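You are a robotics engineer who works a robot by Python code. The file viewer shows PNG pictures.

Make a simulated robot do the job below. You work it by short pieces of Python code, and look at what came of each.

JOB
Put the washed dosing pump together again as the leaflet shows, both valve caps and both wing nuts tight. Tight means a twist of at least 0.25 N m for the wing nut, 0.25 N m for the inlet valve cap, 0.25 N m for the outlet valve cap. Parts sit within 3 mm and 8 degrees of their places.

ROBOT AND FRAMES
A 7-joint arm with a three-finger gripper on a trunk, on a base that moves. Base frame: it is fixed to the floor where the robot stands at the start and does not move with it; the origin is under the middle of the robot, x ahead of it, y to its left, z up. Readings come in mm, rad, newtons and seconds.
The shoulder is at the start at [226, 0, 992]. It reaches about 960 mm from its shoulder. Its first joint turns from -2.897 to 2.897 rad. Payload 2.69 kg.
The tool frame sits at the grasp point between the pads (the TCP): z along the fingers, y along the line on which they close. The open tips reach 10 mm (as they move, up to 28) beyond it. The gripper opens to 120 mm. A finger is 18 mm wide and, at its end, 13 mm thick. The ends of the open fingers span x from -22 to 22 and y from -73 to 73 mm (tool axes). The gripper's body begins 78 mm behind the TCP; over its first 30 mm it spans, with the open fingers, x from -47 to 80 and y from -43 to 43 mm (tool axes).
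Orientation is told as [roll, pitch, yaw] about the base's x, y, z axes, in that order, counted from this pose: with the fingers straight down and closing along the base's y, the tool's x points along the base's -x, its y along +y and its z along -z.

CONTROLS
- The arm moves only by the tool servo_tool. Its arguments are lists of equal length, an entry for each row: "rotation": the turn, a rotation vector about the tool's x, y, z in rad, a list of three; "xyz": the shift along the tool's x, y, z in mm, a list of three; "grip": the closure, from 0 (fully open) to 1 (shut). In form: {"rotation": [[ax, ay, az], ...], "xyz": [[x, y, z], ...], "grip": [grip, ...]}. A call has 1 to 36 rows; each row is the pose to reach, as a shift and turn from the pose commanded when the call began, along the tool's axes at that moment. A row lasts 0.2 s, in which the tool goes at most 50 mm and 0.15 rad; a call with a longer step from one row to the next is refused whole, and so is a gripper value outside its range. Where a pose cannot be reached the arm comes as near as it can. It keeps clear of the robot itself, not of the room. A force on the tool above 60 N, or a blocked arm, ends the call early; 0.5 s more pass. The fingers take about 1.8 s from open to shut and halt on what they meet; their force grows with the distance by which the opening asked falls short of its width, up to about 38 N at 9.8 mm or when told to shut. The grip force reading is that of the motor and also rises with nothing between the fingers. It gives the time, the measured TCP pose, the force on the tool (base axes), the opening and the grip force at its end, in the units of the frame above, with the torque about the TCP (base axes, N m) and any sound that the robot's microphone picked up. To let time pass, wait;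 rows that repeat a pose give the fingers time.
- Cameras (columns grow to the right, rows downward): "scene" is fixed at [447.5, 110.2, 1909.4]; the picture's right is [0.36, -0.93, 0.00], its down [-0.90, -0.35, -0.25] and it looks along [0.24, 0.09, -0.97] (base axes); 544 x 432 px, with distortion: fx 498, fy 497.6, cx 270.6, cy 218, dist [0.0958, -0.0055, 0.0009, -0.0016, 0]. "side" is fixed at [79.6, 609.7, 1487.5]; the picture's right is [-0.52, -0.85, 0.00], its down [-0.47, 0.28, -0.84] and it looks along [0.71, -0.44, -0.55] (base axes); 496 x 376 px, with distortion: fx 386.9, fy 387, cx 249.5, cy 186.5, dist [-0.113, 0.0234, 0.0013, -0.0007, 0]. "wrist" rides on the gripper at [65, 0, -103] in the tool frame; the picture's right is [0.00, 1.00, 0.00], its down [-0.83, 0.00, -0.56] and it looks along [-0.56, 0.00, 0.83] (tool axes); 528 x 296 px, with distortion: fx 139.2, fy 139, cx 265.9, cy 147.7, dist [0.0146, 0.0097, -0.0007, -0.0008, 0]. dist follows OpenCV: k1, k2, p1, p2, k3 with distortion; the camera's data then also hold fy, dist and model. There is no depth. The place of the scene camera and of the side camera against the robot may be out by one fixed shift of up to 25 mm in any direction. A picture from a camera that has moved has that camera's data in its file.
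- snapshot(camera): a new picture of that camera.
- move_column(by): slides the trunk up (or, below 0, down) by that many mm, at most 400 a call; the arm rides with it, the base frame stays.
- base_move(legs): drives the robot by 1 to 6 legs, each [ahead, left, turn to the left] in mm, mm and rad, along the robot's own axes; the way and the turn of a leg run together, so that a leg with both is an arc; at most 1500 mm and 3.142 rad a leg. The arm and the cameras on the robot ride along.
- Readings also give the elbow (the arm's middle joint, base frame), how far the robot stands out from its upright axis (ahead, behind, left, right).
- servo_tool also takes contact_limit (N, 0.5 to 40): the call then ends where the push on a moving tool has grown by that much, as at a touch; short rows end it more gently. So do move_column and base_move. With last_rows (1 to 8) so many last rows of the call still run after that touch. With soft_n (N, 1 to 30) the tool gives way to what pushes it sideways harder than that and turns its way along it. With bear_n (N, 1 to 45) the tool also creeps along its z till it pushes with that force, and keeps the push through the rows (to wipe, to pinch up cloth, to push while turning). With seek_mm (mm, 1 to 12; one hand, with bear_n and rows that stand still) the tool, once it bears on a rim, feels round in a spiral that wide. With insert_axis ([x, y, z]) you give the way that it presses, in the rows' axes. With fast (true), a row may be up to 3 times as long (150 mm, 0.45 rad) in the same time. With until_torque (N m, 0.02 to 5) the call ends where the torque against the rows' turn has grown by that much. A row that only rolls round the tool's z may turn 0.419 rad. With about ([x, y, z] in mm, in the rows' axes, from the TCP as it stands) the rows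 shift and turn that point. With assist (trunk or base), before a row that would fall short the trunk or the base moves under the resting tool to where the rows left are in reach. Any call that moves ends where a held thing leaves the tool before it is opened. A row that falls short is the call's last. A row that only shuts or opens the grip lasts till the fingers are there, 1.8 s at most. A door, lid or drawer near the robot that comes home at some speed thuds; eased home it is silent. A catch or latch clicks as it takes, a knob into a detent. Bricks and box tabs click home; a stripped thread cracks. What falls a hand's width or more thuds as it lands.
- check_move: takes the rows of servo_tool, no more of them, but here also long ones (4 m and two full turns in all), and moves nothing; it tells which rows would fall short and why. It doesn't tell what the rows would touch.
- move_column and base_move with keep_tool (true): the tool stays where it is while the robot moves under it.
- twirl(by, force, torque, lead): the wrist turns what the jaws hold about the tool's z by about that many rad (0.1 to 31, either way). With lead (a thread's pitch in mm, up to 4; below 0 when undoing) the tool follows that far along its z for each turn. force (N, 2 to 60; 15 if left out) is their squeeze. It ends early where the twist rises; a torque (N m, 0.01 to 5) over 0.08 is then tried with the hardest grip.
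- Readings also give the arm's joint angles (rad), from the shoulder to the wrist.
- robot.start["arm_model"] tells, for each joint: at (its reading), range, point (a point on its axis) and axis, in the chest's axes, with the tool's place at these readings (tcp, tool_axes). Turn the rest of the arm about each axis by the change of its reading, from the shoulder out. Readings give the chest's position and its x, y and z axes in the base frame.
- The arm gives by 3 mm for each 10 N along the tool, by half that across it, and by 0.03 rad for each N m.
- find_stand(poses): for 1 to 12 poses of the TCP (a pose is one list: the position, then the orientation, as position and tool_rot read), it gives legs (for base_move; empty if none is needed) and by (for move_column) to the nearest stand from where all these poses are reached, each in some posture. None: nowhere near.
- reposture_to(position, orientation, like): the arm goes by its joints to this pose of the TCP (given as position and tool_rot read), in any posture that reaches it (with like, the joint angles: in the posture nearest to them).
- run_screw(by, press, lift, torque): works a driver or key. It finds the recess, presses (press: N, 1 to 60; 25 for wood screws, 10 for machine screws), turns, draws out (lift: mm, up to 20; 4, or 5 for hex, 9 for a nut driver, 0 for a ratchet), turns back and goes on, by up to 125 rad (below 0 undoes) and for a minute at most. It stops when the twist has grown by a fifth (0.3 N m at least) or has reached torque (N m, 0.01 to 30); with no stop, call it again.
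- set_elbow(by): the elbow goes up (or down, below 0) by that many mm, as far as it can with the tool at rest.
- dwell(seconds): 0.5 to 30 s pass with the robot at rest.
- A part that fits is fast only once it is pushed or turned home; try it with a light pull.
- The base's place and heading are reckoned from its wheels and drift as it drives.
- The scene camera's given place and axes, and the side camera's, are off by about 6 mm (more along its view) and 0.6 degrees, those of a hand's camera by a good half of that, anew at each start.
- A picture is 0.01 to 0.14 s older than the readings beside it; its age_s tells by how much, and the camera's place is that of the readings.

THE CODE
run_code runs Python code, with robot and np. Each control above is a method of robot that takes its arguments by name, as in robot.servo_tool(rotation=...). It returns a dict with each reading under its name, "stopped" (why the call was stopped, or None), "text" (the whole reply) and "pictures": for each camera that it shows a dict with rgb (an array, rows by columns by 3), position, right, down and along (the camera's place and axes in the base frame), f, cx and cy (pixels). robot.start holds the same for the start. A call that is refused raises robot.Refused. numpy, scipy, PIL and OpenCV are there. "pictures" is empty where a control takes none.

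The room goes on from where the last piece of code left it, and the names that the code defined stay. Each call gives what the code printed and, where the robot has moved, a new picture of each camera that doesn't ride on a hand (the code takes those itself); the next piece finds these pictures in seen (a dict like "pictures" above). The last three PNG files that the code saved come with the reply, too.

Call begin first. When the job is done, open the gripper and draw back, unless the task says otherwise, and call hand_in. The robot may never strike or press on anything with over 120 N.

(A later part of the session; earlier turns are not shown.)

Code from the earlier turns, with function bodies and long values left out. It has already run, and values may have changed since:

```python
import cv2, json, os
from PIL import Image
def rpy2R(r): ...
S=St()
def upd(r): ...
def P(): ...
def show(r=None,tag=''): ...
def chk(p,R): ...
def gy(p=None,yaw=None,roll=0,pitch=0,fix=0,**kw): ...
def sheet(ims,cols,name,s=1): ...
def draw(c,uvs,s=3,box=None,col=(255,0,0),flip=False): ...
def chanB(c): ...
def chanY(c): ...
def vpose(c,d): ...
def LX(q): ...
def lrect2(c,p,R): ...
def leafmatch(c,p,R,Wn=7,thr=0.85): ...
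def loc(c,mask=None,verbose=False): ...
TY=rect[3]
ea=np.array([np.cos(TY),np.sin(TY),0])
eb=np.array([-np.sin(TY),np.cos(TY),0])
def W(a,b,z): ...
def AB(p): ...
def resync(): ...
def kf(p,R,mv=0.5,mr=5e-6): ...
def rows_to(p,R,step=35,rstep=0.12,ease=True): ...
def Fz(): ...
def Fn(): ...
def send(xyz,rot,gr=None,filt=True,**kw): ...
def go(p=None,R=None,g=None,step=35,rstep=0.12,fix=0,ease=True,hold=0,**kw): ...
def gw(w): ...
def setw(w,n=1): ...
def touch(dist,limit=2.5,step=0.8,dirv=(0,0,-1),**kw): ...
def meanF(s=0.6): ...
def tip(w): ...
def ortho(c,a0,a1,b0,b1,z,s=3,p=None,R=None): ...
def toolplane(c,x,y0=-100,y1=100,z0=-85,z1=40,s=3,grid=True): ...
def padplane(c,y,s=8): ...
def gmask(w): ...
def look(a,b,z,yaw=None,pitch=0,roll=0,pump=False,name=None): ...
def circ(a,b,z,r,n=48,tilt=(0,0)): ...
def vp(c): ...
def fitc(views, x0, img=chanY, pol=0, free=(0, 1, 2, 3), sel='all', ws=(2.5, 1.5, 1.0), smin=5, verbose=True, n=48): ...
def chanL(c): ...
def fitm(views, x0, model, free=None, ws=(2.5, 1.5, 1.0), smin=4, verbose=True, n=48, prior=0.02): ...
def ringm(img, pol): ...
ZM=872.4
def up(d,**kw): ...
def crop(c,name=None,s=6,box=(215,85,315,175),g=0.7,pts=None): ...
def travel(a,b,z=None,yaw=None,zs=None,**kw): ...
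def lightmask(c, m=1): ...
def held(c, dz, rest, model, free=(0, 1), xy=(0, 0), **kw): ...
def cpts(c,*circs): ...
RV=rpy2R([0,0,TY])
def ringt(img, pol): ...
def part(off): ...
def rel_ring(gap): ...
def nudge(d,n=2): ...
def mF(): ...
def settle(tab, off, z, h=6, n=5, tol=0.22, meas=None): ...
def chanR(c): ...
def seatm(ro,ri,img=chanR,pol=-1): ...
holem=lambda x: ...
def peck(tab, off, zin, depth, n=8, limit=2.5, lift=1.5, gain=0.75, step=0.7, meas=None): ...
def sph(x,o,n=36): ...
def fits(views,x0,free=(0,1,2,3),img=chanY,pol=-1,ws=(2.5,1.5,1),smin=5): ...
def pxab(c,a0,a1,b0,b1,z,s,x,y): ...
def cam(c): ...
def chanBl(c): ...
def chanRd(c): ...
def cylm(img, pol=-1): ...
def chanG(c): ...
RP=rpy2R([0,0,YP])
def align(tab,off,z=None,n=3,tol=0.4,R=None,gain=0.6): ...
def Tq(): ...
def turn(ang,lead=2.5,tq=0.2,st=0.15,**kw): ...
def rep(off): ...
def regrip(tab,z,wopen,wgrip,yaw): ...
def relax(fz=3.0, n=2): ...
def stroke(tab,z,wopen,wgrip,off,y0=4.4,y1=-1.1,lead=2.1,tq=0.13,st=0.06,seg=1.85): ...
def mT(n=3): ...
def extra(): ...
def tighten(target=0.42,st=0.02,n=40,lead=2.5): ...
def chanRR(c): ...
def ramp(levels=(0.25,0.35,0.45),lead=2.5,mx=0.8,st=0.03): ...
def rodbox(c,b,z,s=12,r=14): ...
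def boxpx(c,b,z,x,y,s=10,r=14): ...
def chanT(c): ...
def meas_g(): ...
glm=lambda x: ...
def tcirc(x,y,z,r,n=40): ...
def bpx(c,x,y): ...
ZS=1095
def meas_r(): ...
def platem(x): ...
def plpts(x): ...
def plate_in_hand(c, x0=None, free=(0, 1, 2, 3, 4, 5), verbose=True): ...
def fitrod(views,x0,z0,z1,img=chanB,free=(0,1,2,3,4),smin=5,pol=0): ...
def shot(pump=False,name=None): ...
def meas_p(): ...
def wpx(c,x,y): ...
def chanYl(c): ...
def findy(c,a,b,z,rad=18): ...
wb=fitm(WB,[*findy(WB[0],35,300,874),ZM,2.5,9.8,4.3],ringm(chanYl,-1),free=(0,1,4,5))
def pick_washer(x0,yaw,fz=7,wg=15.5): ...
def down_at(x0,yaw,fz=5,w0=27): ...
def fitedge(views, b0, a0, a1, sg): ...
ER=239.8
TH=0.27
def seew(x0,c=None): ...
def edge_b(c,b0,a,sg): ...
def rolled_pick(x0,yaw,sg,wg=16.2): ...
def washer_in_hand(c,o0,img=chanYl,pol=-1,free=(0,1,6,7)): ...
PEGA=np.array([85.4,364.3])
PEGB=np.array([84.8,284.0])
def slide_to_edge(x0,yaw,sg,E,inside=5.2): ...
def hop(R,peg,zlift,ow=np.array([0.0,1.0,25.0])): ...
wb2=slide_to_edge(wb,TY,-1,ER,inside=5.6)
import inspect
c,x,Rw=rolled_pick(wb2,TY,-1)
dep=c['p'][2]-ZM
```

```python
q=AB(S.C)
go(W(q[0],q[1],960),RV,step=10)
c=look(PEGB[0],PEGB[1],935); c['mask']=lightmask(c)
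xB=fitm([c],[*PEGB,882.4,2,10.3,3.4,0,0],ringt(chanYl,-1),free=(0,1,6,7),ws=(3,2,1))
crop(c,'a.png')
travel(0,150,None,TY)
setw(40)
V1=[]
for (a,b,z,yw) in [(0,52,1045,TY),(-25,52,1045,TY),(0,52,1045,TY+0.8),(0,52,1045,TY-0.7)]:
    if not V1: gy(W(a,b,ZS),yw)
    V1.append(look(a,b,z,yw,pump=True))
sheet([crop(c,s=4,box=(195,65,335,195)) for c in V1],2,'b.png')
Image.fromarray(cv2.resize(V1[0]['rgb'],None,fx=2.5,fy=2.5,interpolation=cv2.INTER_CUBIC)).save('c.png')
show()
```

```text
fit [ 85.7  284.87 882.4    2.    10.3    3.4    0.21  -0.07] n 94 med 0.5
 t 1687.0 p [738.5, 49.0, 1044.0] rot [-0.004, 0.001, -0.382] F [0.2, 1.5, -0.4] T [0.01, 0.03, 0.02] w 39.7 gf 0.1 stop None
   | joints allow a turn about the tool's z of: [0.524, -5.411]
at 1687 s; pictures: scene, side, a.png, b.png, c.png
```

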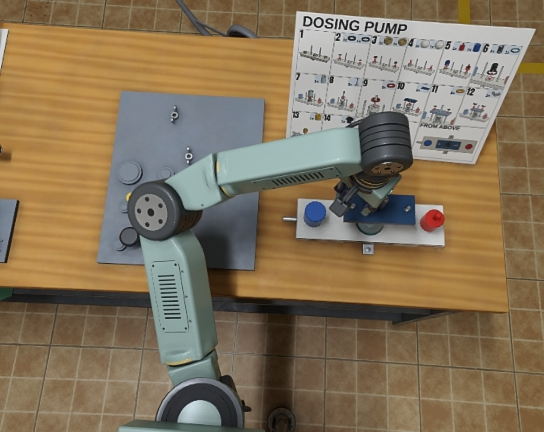

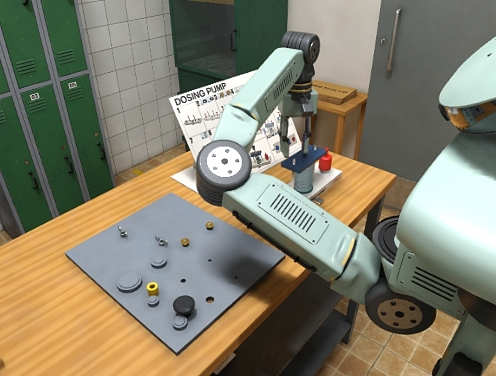

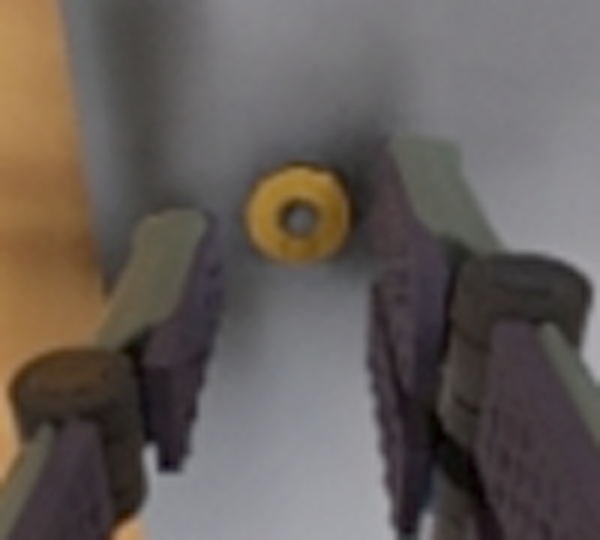

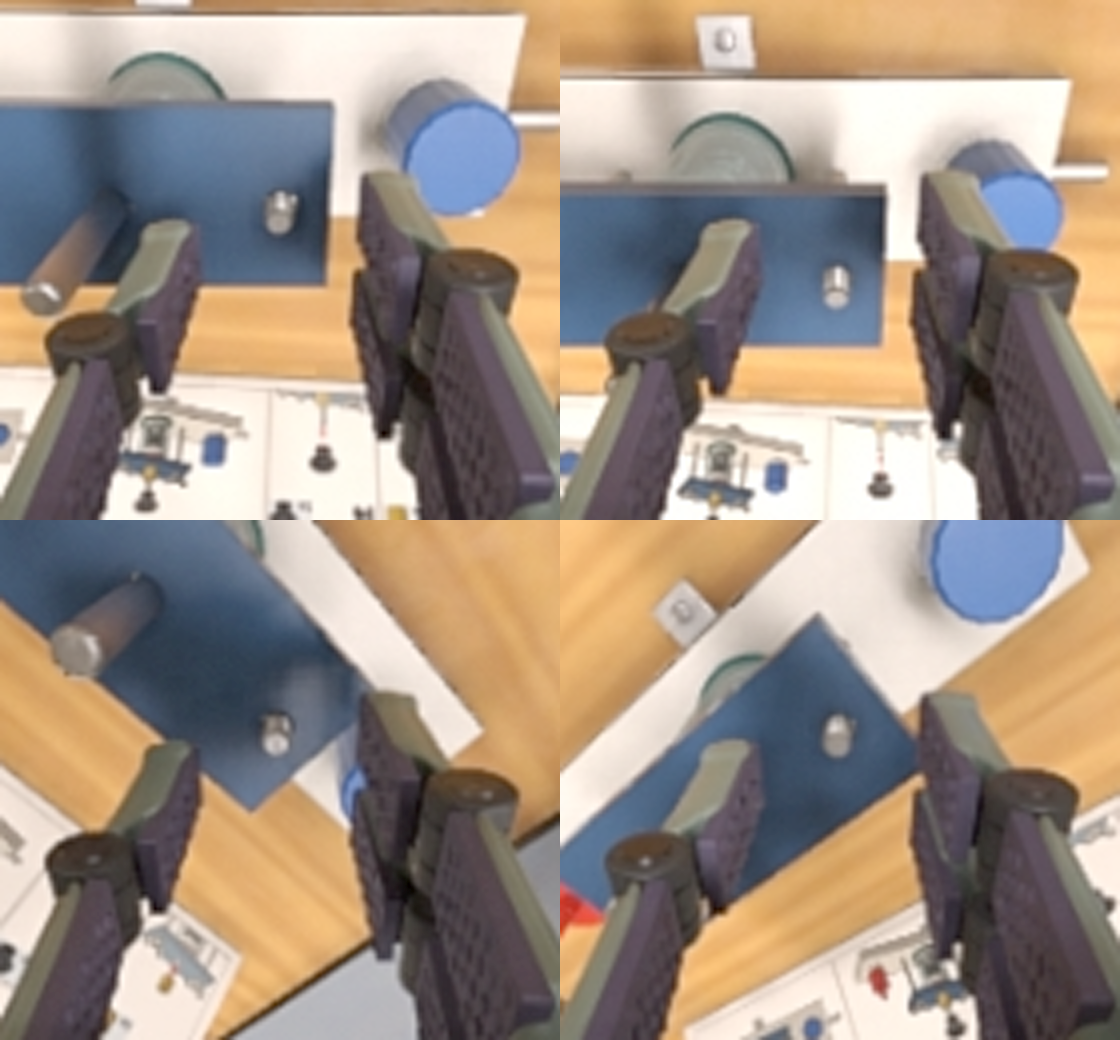

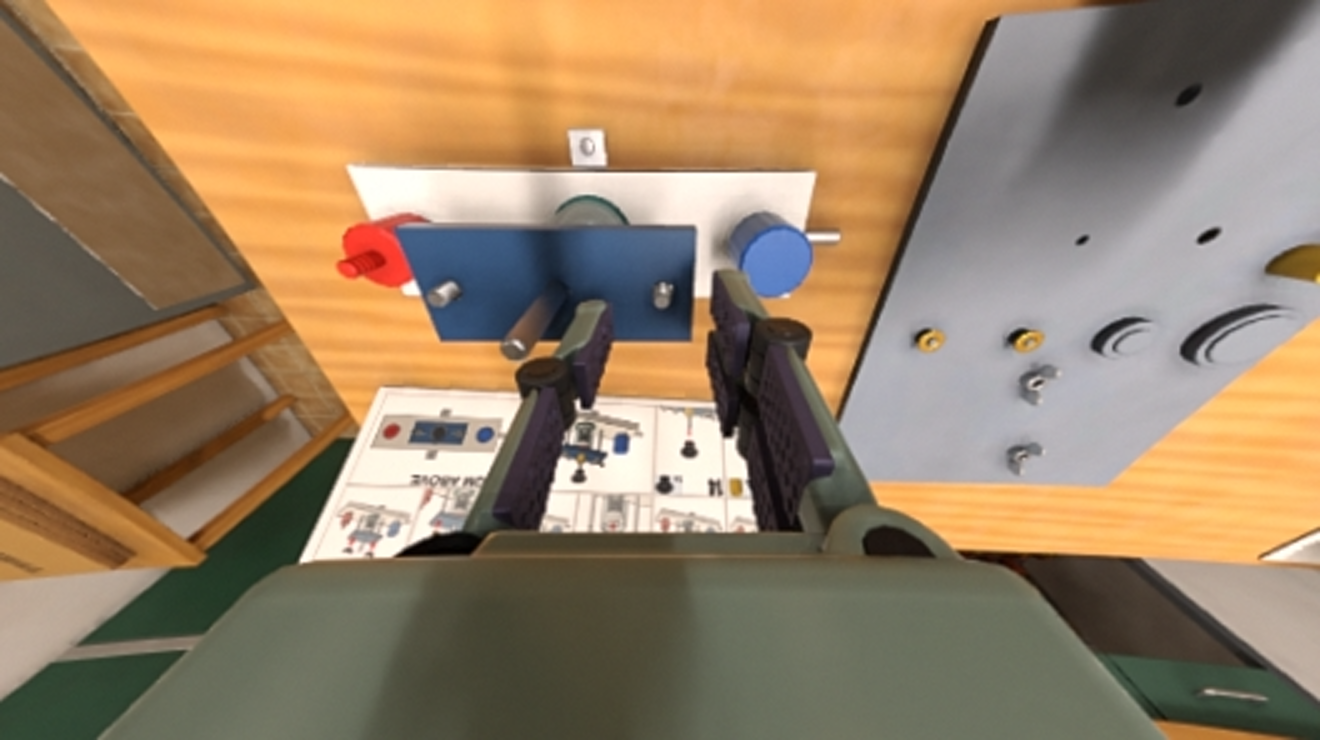

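```python
gy(W(0,52,ZS),TY); gy(W(0,-52,ZS),TY)
V2=[look(a,b,z,yw,pump=True) for (a,b,z,yw) in [(0,-52,1045,TY),(-25,-52,1045,TY),(0,-52,1045,TY+0.8),(0,-52,1045,TY-0.7)]]
gy(W(0,-52,ZS),TY)
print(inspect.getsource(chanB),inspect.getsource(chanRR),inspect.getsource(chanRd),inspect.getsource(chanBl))
for V,b in((V1,52),(V2,-52)):
    x=fitrod(V,[-0.6,b,-0.6,b,3.5],986,998,img=chanRR,pol=-1)
    x=fitm(V,[-0.6,b,999,3.5],lambda x:[(x[0],x[1],x[2],x[3],'far',-1,chanRR)],ws=(2,1.5,1))
    x=fitm(V,[x[0],x[1],999,3.5],lambda x:[(x[0],x[1],x[2],x[3],'far',-1,chanRR)],free=(0,1,2),ws=(2,1.5,1))
sheet([crop(c,s=14,box=(250,103,280,133),pts=cpts(c,-0.6,b,999,3.5) if False else None) for V,b in((V1,52),(V2,-52)) for c in V],4,'b.png')
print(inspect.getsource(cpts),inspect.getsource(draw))
```

```text
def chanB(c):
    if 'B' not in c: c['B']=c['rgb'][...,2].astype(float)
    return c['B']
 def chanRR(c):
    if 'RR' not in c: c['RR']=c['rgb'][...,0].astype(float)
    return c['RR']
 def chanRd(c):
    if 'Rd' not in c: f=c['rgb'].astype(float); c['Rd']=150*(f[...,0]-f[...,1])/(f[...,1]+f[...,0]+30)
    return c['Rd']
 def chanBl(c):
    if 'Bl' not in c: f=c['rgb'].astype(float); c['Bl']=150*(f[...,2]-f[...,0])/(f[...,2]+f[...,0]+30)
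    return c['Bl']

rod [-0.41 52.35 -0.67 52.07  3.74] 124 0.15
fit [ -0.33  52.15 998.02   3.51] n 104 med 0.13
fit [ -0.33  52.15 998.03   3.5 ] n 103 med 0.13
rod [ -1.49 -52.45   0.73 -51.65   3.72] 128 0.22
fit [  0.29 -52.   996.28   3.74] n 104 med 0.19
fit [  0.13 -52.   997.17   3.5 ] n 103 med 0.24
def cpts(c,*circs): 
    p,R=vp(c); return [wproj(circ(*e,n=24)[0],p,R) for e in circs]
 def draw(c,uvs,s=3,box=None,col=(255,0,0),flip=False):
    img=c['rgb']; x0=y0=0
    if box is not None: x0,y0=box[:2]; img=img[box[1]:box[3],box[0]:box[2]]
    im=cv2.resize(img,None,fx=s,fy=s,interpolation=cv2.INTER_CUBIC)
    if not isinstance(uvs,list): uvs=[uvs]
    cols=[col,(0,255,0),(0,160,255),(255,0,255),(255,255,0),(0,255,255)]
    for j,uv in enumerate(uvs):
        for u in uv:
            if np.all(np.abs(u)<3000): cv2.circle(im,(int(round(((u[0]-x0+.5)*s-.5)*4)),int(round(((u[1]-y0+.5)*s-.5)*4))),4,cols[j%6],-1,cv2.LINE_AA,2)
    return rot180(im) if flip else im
at 1702 s; pictures: scene, side, b.png
```

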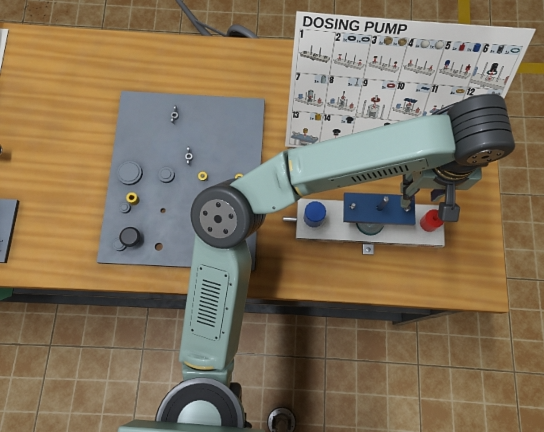

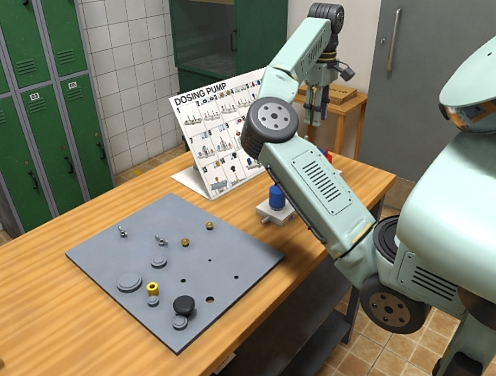

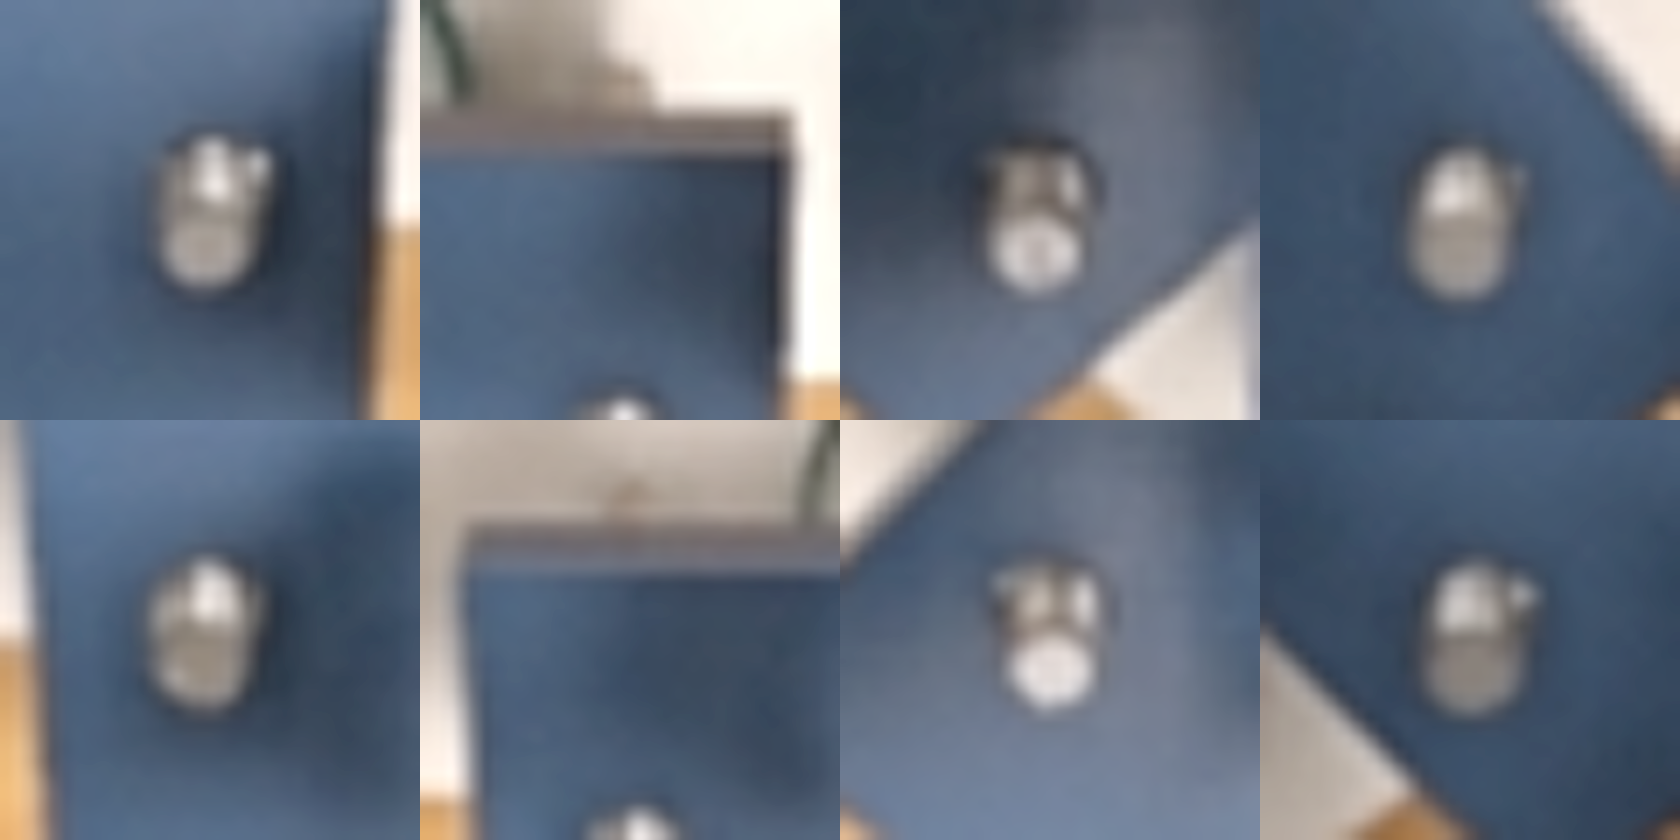

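```python
RODL=np.array([-0.33,52.15]); RODR=np.array([-0.15,-52.0]); ZRT=998.0
def pick_peg(peg):
    setw(28)
    travel(peg[0],peg[1]-0.9,925,TY)
    c=shot(); c['mask']=lightmask(c); x=fitm([c],[*peg,882.4,2,10.3,3.4],ringm(chanYl,-1),free=(0,1),ws=(3,2,1))
    go(W(x[0],x[1]-0.9,906),RV,step=3,contact_limit=3,hold=1); assert not S.r['stopped']
    c=shot(); c['mask']=lightmask(c); x=fitm([c],[x[0],x[1],882.4,2,10.3,3.4],ringm(chanYl,-1),free=(0,1),ws=(2,1.5,1)); o=c['Rr'].T@(W(*x[:3])-c['p']); print('off',o)
    e=c['Rr']@np.array([o[0],o[1]-0.9,0])
    if np.linalg.norm(e)>0.6: nudge((0.8*e@ea,0.8*e@eb,0),1)
    setw(22,2); setw(15.5,2); print(S.r['gripper_width'],S.r['gripper_force'],mF())
    return shot(),o
c0,o=pick_peg(PEGB)
up(15,step=4); c1=shot(); ow,x=washer_in_hand(c1,np.array([0,0.9,o[2]]))
sheet([crop(c0),crop(c1)],2,'a.png'); show()
```

```text
fit [ 85.13 284.83 882.4    2.    10.3    3.4 ] n 93 med 0.31
fit [ 84.63 283.62 882.4    2.    10.3    3.4 ] n 84 med 0.28
off [ 0.336 -0.444 23.608]
18.3 8.3 [ 0.173 -0.245 -0.03 ]
fit [ 85.19 284.23 897.6    2.    10.3    3.4   -0.28   0.17] n 74 med 0.22
  in hand [ 0.21  1.46 23.61] w 18.3 7.6
 t 1715.1 p [750.1, 293.9, 921.3] rot [0.002, -0.006, 0.317] F [-0.4, 0.5, 0.4] T [0.0, 0.0, 0.01] w 18.3 gf 7.6 stop None
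   | joints allow a turn about the tool's z of: [0.873, -5.236]
at 1715 s; pictures: scene, side, a.png
```

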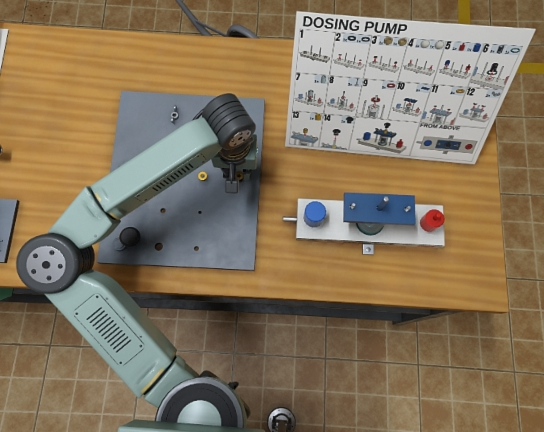

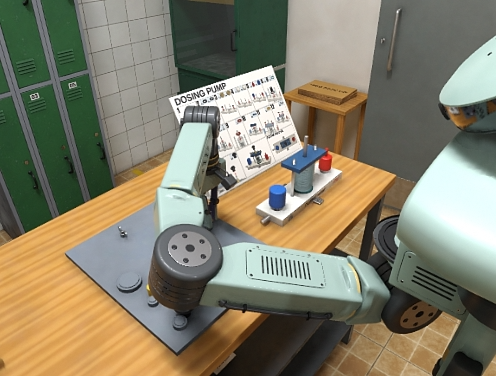

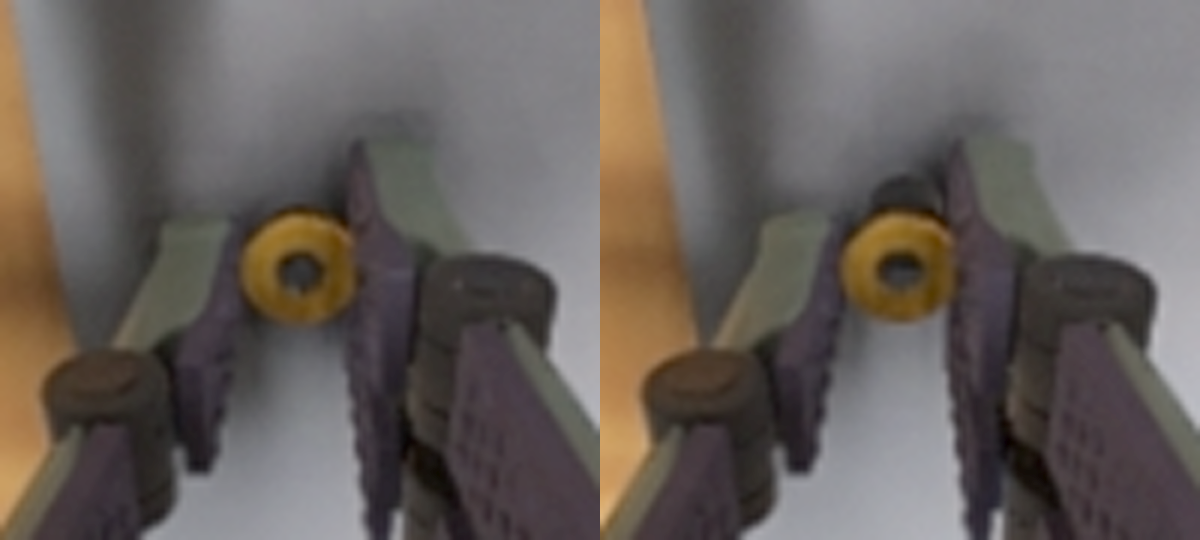

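```python
ow0,x=washer_in_hand(c0,np.array([0,0.9,23.6]),free=(0,1))
ow,x=washer_in_hand(c1,np.array([0,0.9,23.6]),free=(0,1))
upd(robot.dwell(seconds=8)); c2=shot()
ow,x=washer_in_hand(c2,np.array([0,0.9,23.6]),free=(0,1))
ow_,x_=washer_in_hand(c2,np.array([0,0.9,23.6]),free=(0,1,4,5))
sheet([crop(c,s=14,box=(245,112,285,147)) for c in(c0,c1,c2)],3,'a.png')
```

```text
fit [ 85.34 284.56 882.56   2.    10.3    3.4    0.     0.  ] n 65 med 0.23
  in hand [ 0.2   1.18 23.6 ] w 18.3 7.6
fit [ 84.55 284.38 897.61   2.    10.3    3.4    0.     0.  ] n 72 med 0.64
  in hand [ 0.85  1.61 23.6 ] w 18.3 7.6
fit [ 84.73 284.22 897.56   2.    10.3    3.4    0.     0.  ] n 70 med 0.49
  in hand [ 0.66  1.4  23.6 ] w 18.3 8.1
fit [ 85.17 284.29 897.56   2.     8.74   3.17   0.     0.  ] n 80 med 0.11
  in hand [ 0.22  1.47 23.6 ] w 18.3 8.1
at 1723 s; pictures: scene, side, a.png
```

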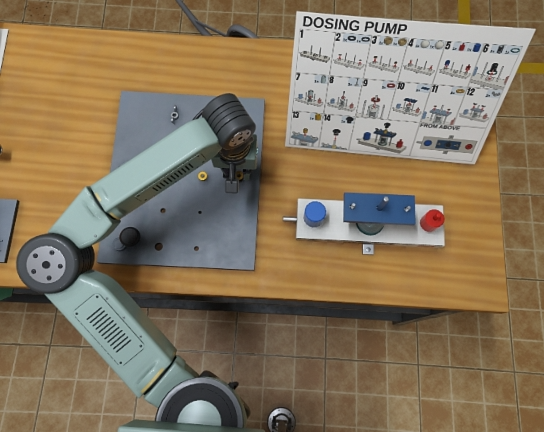

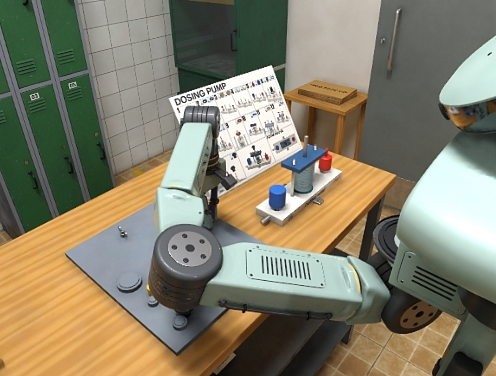

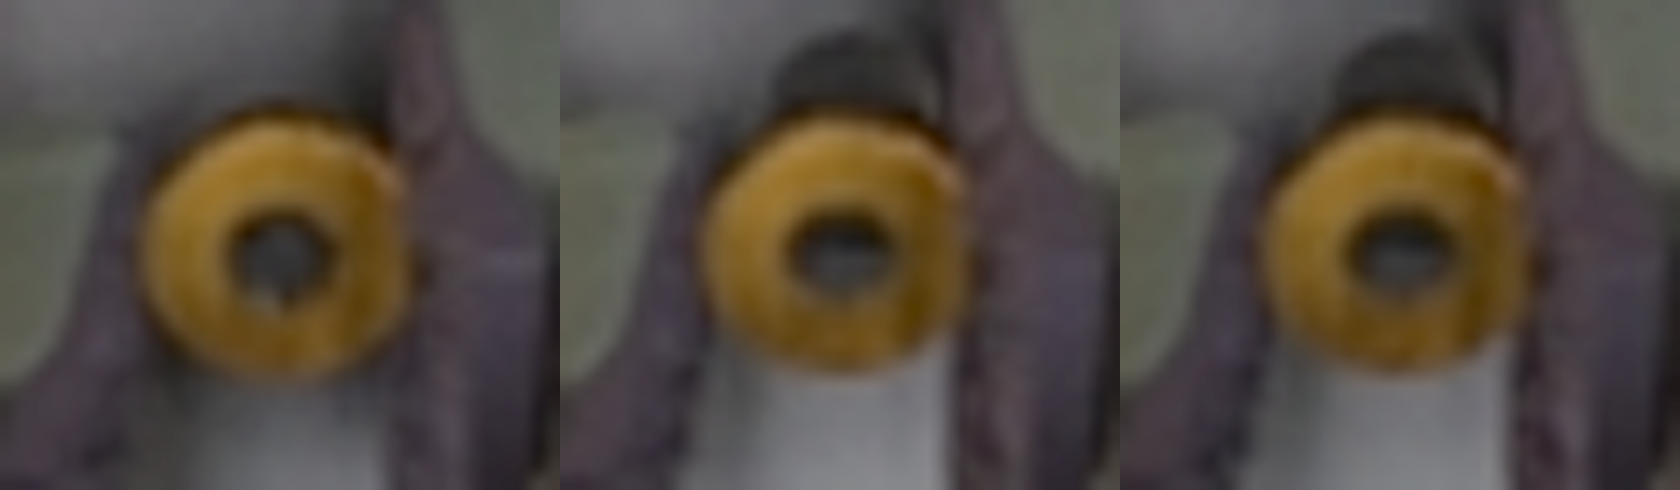

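```python
ow=np.array([0.2,1.4,23.6])
travel(RODR[0],RODR[1]-1.4,1040,TY,step=25)
c=shot(True); o,x=washer_in_hand(c,ow,free=(0,1,4,5))
go(W(RODR[0],RODR[1]-1.4,ZRT+23.6+3.5),RV,step=4,contact_limit=3,hold=1)
c=align(RODR,ow,n=4,tol=0.3)
o,x=washer_in_hand(c,ow,free=(0,1,4,5))
crop(c,'a.png',s=12,box=(230,95,300,160),pts=cpts(c,(*RODR,ZRT,3.5))); show()
```

```text
fit [  -0.06  -52.18 1015.77    2.      9.09    3.09    0.      0.  ] n 82 med 0.1
  in hand [ 0.54  1.55 23.6 ] w 18.3 7.8
  align: part [  -1.02  -52.8  1002.23] err [0.87 0.8 ] rpy [  2.2   2.2 313.7]
  align: part [  -0.77  -51.78 1002.06] err [ 0.62 -0.22] rpy [  1.2   2.6 313.7]
  align: part [  -0.95  -51.83 1002.01] err [ 0.8  -0.17] rpy [  1.3   2.8 313.6]
  align: part [  -0.23  -51.63 1002.9 ] err [ 0.08 -0.37] rpy [  0.8   2.1 314.4]
  align: part [  -0.47  -51.61 1002.96] err [ 0.32 -0.39] rpy [  0.8   2.1 314.8]
fit [  -1.16  -51.49 1002.96    2.      9.79    2.85    0.      0.  ] n 81 med 0.14
  in hand [ 0.89  1.52 23.6 ] w 18.3 7.8
 t 1734.5 p [771.4, -51.0, 1026.2] rot [0.002, 0.003, 0.313] F [0.5, 0.0, -0.4] T [-0.01, -0.03, 0.03] w 18.3 gf 7.8 stop None
   | joints allow a turn about the tool's z of: [1.396, -4.712]
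at 1735 s; pictures: scene, side, a.png
```

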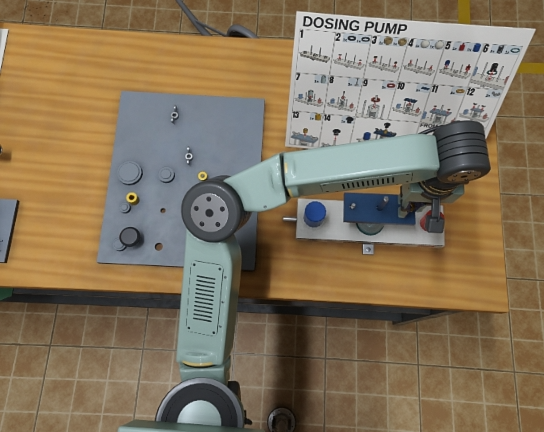

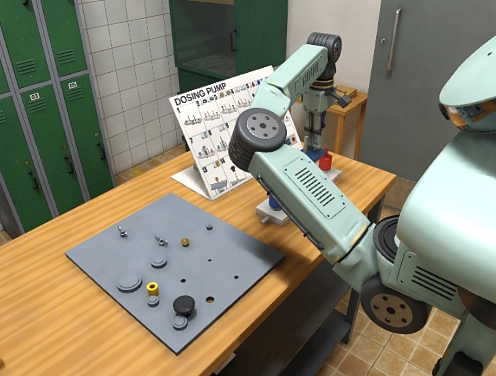

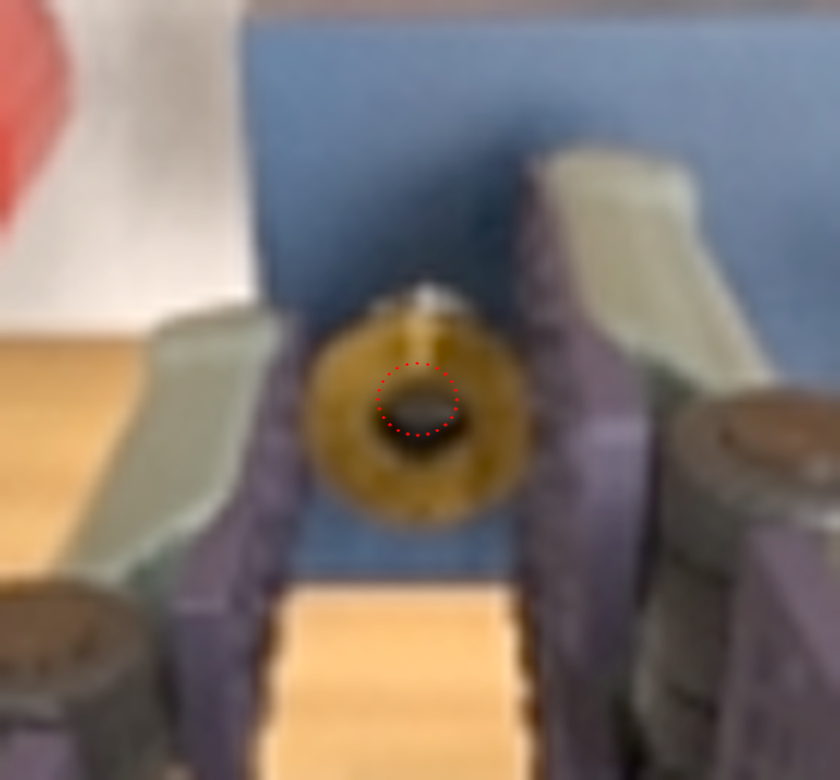

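```python
nudge((0.2,-0.3,-2.5),2); c,q=part(ow); print(q)
hit=touch(6.5,limit=2.0,step=0.6); c,q=part(ow); print(hit,q,mF())
crop(c,'a.png',s=12,box=(230,95,300,160),pts=cpts(c,(*RODR,ZRT,3.5))); show()
```

```text
[  1.318 -51.616 999.246]
True [  1.096 -52.36  999.118] [-0.38   0.124  0.7  ]
 t 1736.6 p [774.1, -51.2, 1022.2] rot [0.002, 0.003, 0.313] F [-0.4, 0.0, 0.7] T [-0.03, 0.03, 0.02] w 18.3 gf 8.2 stop stopped in row 3: the force on the tool changed by as much as was asked; the commanded pose now lies on the row's line, as far along as the tool got
   | joints allow a turn about the tool's z of: [1.396, -4.712]
   | stopped in row 3: the force on the tool changed by as much as was asked; the commanded pose now lies on the row's line, as far along as the tool got
at 1737 s; pictures: scene, side, a.png
```

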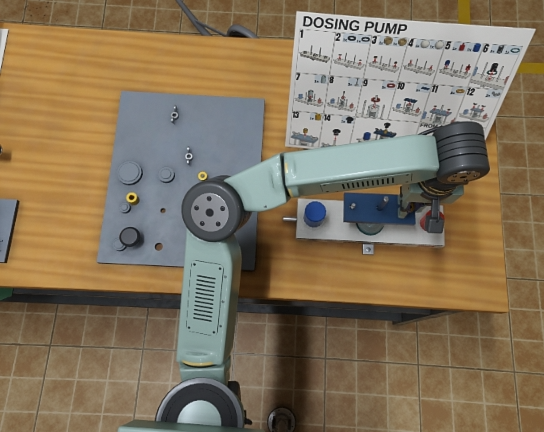

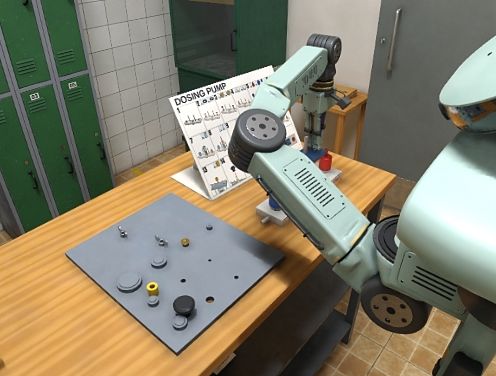

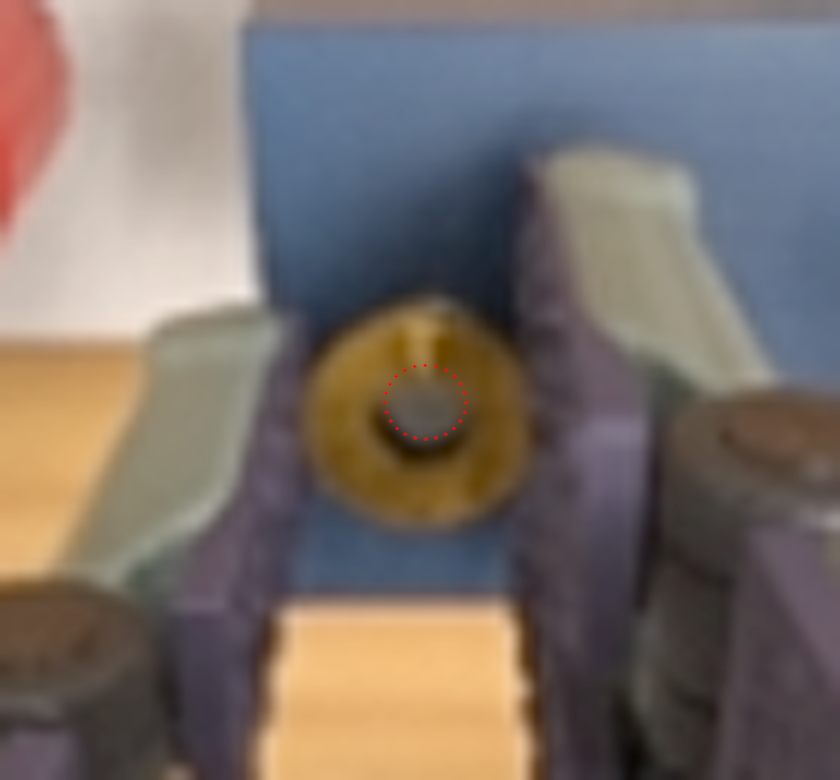

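```python
ok,c,q=peck(RODR,ow,995.5,5.0,n=5,limit=2.2,lift=1.0,step=0.6)
print(ok,q,mF())
crop(c,'a.png',s=12,box=(230,95,300,160),pts=cpts(c,(*RODR,ZRT,3.5))); show()
```

```text
peck 0 part [  1.11 -52.35 999.13] err [-1.26  0.35] F [-0.4  0.   0.7] w 18.3
  peck 1 part [ -0.74 -51.23 993.5 ] err [ 0.59 -0.77] F [0.1 0.  0.3] w 18.3
True [ -0.735 -51.227 993.503] [ 0.095 -0.031  0.3  ]
 t 1739.8 p [772.0, -51.1, 1016.8] rot [0.0, 0.003, 0.313] F [0.1, 0.0, 0.3] T [-0.01, 0.03, -0.02] w 18.3 gf 7.4 stop None
   | joints allow a turn about the tool's z of: [1.396, -4.712]
at 1740 s; pictures: scene, side, a.png
```

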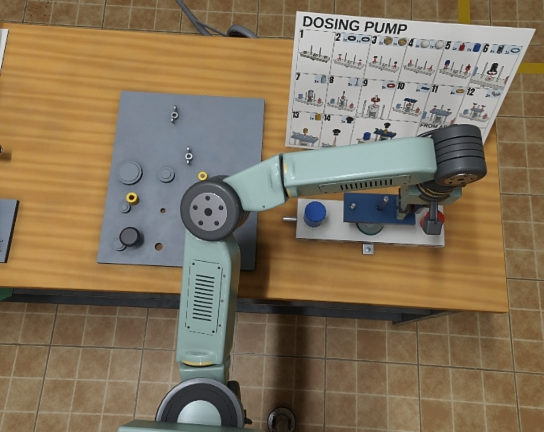

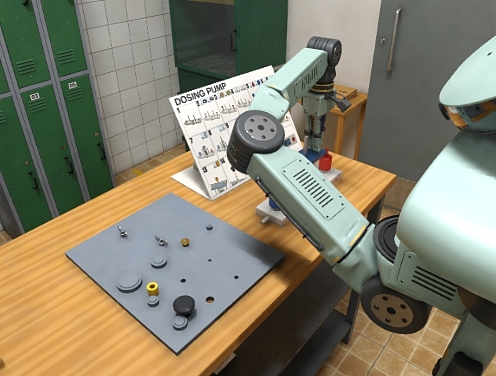

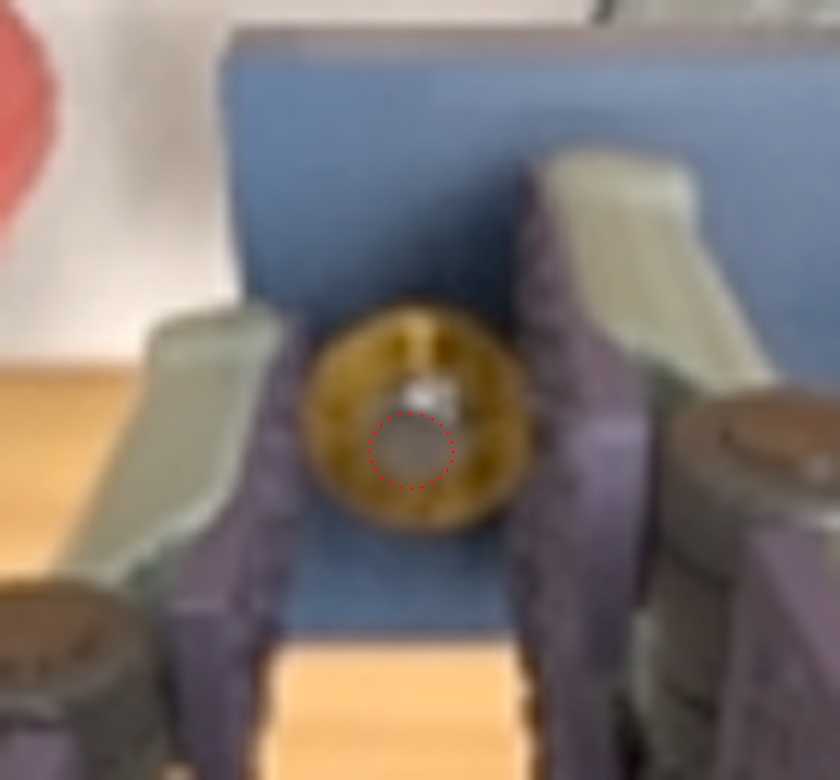

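```python
nudge((0.2,-0.3,0),1)
hit=touch(4.0,limit=2.2,step=0.7); c,q=part(ow); print(hit,q,mF(),AB(c['p']))
setw(26); c1=shot(True); up(30,step=6); c2=shot(True)
c2['mask']=lightmask(c2); x=fitm([c2],[*RODR,984.5,2,10.0,3.4],lambda x:ringm(chanYl,-1)(x)[:2],free=(0,1,4),ws=(3,2,1))
sheet([crop(c,s=10,box=(230,90,300,160),pts=cpts(c,(*RODR,986.5,10))) for c in (c1,c2)],2,'a.png'); show()
```

```text
False [  0.127 -52.248 990.677] [ 0.095 -0.031 -0.4  ] [   0.399  -53.685 1014.275]
fit [  0.51 -51.64 984.5    2.    10.09   3.4 ] n 51 med 0.18
 t 1744.5 p [774.2, -51.7, 1043.7] rot [0.002, 0.003, 0.313] F [0.0, 0.6, -0.3] T [0.0, 0.0, 0.04] w 25.5 gf 0.1 stop None
   | joints allow a turn about the tool's z of: [1.396, -4.712]
at 1745 s; pictures: scene, side, a.png
```

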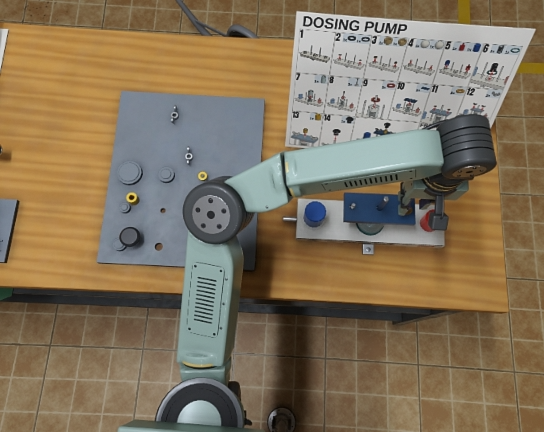

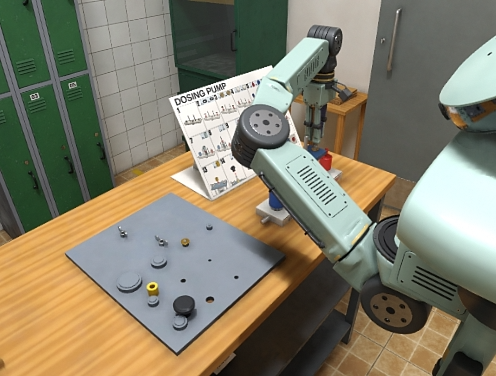

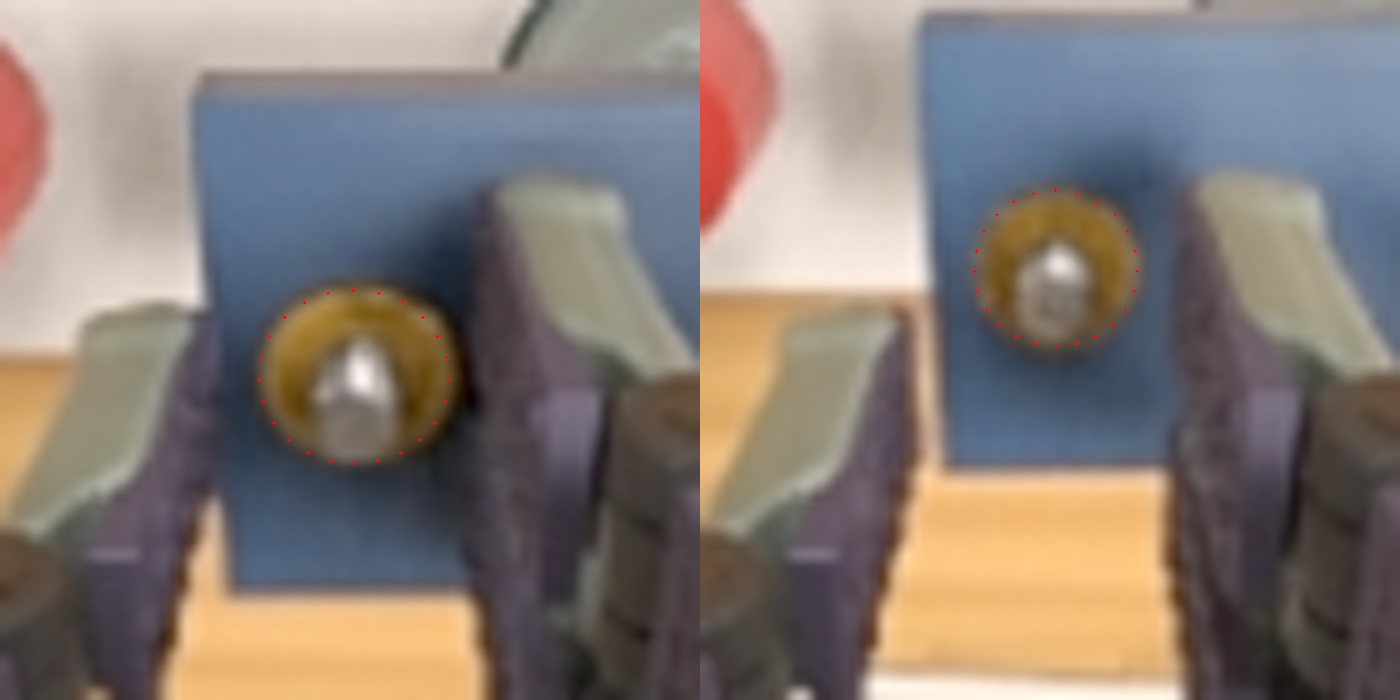

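```python
def pick_peg(peg,yaw):
    setw(28); R=rpy2R([0,0,yaw]); d=AB(W(0,0,0)+R@np.array([0,1.2,0]))[:2]
    travel(peg[0]-d[0],peg[1]-d[1],930,yaw)
    c=shot(); c['mask']=lightmask(c); x=fitm([c],[*peg,882.4,2,10.3,3.4],ringm(chanYl,-1),free=(0,1,4,5),ws=(3,2,1))
    go(W(x[0]-d[0],x[1]-d[1],906),R,step=3,contact_limit=3,hold=1); assert not S.r['stopped']
    c=shot(); c['mask']=lightmask(c); x=fitm([c],[x[0],x[1],882.4,2,10.3,3.4],ringm(chanYl,-1),free=(0,1,4,5),ws=(2,1.5,1)); o=c['Rr'].T@(W(*x[:3])-c['p']); print('off',o)
    e=c['Rr']@np.array([o[0],o[1]-1.2,0])
    if np.linalg.norm(e)>0.6: nudge((0.8*e@ea,0.8*e@eb,0),1)
    setw(22,2); setw(15.5,2); print(S.r['gripper_width'],S.r['gripper_force'],mF())
    return shot()
c0=pick_peg(PEGA,TY+0.65); dz=c0['p'][2]-882.4; print(dz)
up(15,step=4); c1=shot(); o,x=washer_in_hand(c1,np.array([0,1.4,dz]),free=(0,1,4,5))
sheet([crop(c0),crop(c1)],2,'a.png'); show()
```

```text
fit [ 84.98 365.55 882.4    2.    11.15   2.96] n 92 med 0.12
fit [ 85.4  364.83 882.4    2.    11.11   2.97] n 100 med 0.12
off [ 0.59   1.055 23.203]
18.3 9.6 [ 0.179  0.131 -0.22 ]
23.29337064038998
fit [ 85.97 364.69 898.08   2.     8.98   2.84   0.     0.  ] n 91 med 0.17
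  in hand [ 0.34  1.2  23.29] w 18.3 9.1
 t 1760.3 p [727.4, 372.7, 922.2] rot [0.004, 0.0, 0.967] F [-0.2, 0.1, 0.1] T [0.01, -0.01, 0.02] w 18.3 gf 9.1 stop None
   | joints allow a turn about the tool's z of: [1.222, -4.887]
at 1760 s; pictures: scene, side, a.png
```

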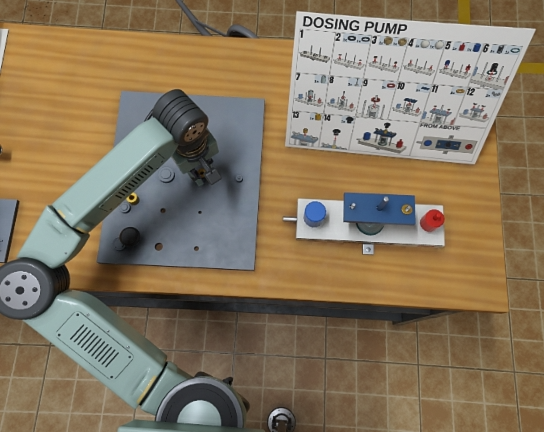

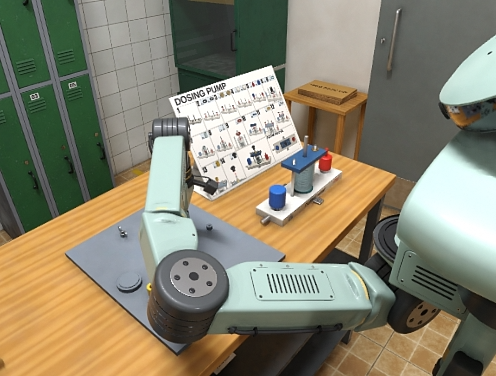

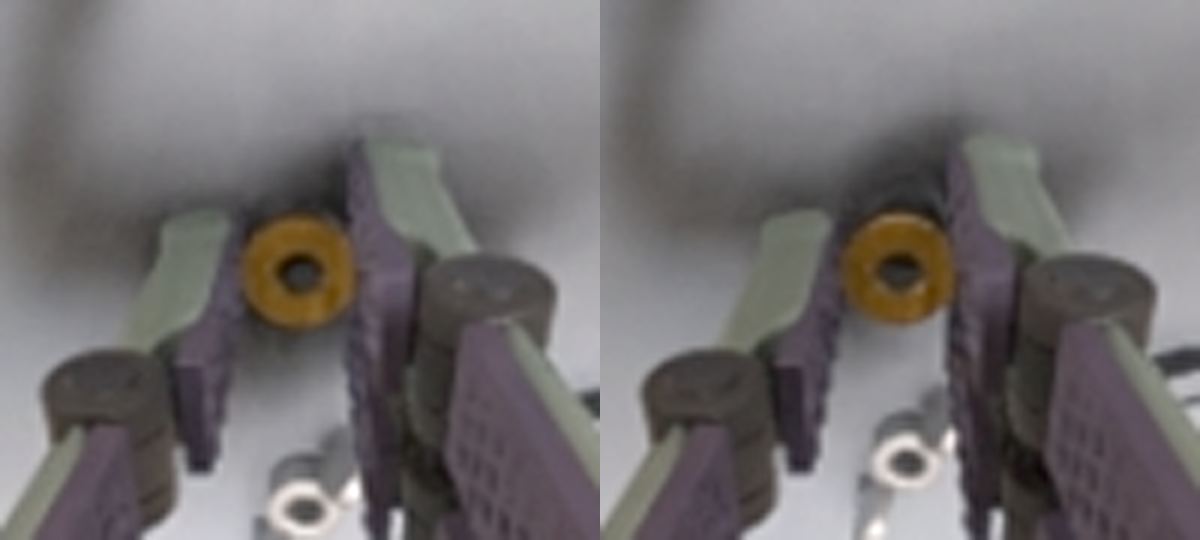

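```python
ow=np.array([0.2,1.3,23.3])
travel(RODL[0],RODL[1]-1.3,1040,TY,step=25)
c=shot(True); o,x=washer_in_hand(c,ow,free=(0,1,4,5))
go(W(RODL[0],RODL[1]-1.3,999+23.3+2.5),RV,step=4,contact_limit=3,hold=1)
c=align(RODL,ow,n=3,tol=0.35)
hit=touch(8,limit=2.0,step=0.6)
ok,c,q=peck(RODL,ow,995.5,5.0,n=5,limit=2.2,lift=1.0,step=0.6)
print(ok,q,mF())
crop(c,'a.png',s=12,box=(230,95,300,160),pts=cpts(c,(*RODL,ZRT,3.5))); show()
```

```text
fit [  -2.19   52.93 1016.57    2.      9.5     3.03    0.      0.  ] n 82 med 0.16
  in hand [ 0.64  1.5  23.3 ] w 18.3 9.8
  align: part [   0.03   52.05 1001.74] err [-0.36  0.1 ] rpy [ -1.4  -1.  314.5]
  align: part [  -0.34   51.9  1001.9 ] err [0.01 0.25] rpy [ -1.7  -0.7 313.9]
  peck 0 part [  0.47  52.05 993.61] err [-0.8  0.1] F [-0.5  0.   0.3] w 18.3
True [  0.47   52.05  993.608] [-0.476  0.154  0.3  ]
 t 1773.2 p [741.4, 47.7, 1016.7] rot [-0.002, -0.002, 0.312] F [-0.5, 0.0, 0.3] T [0.03, 0.02, -0.03] w 18.3 gf 8.6 stop None
   | joints allow a turn about the tool's z of: [1.396, -4.712]
at 1773 s; pictures: scene, side, a.png
```

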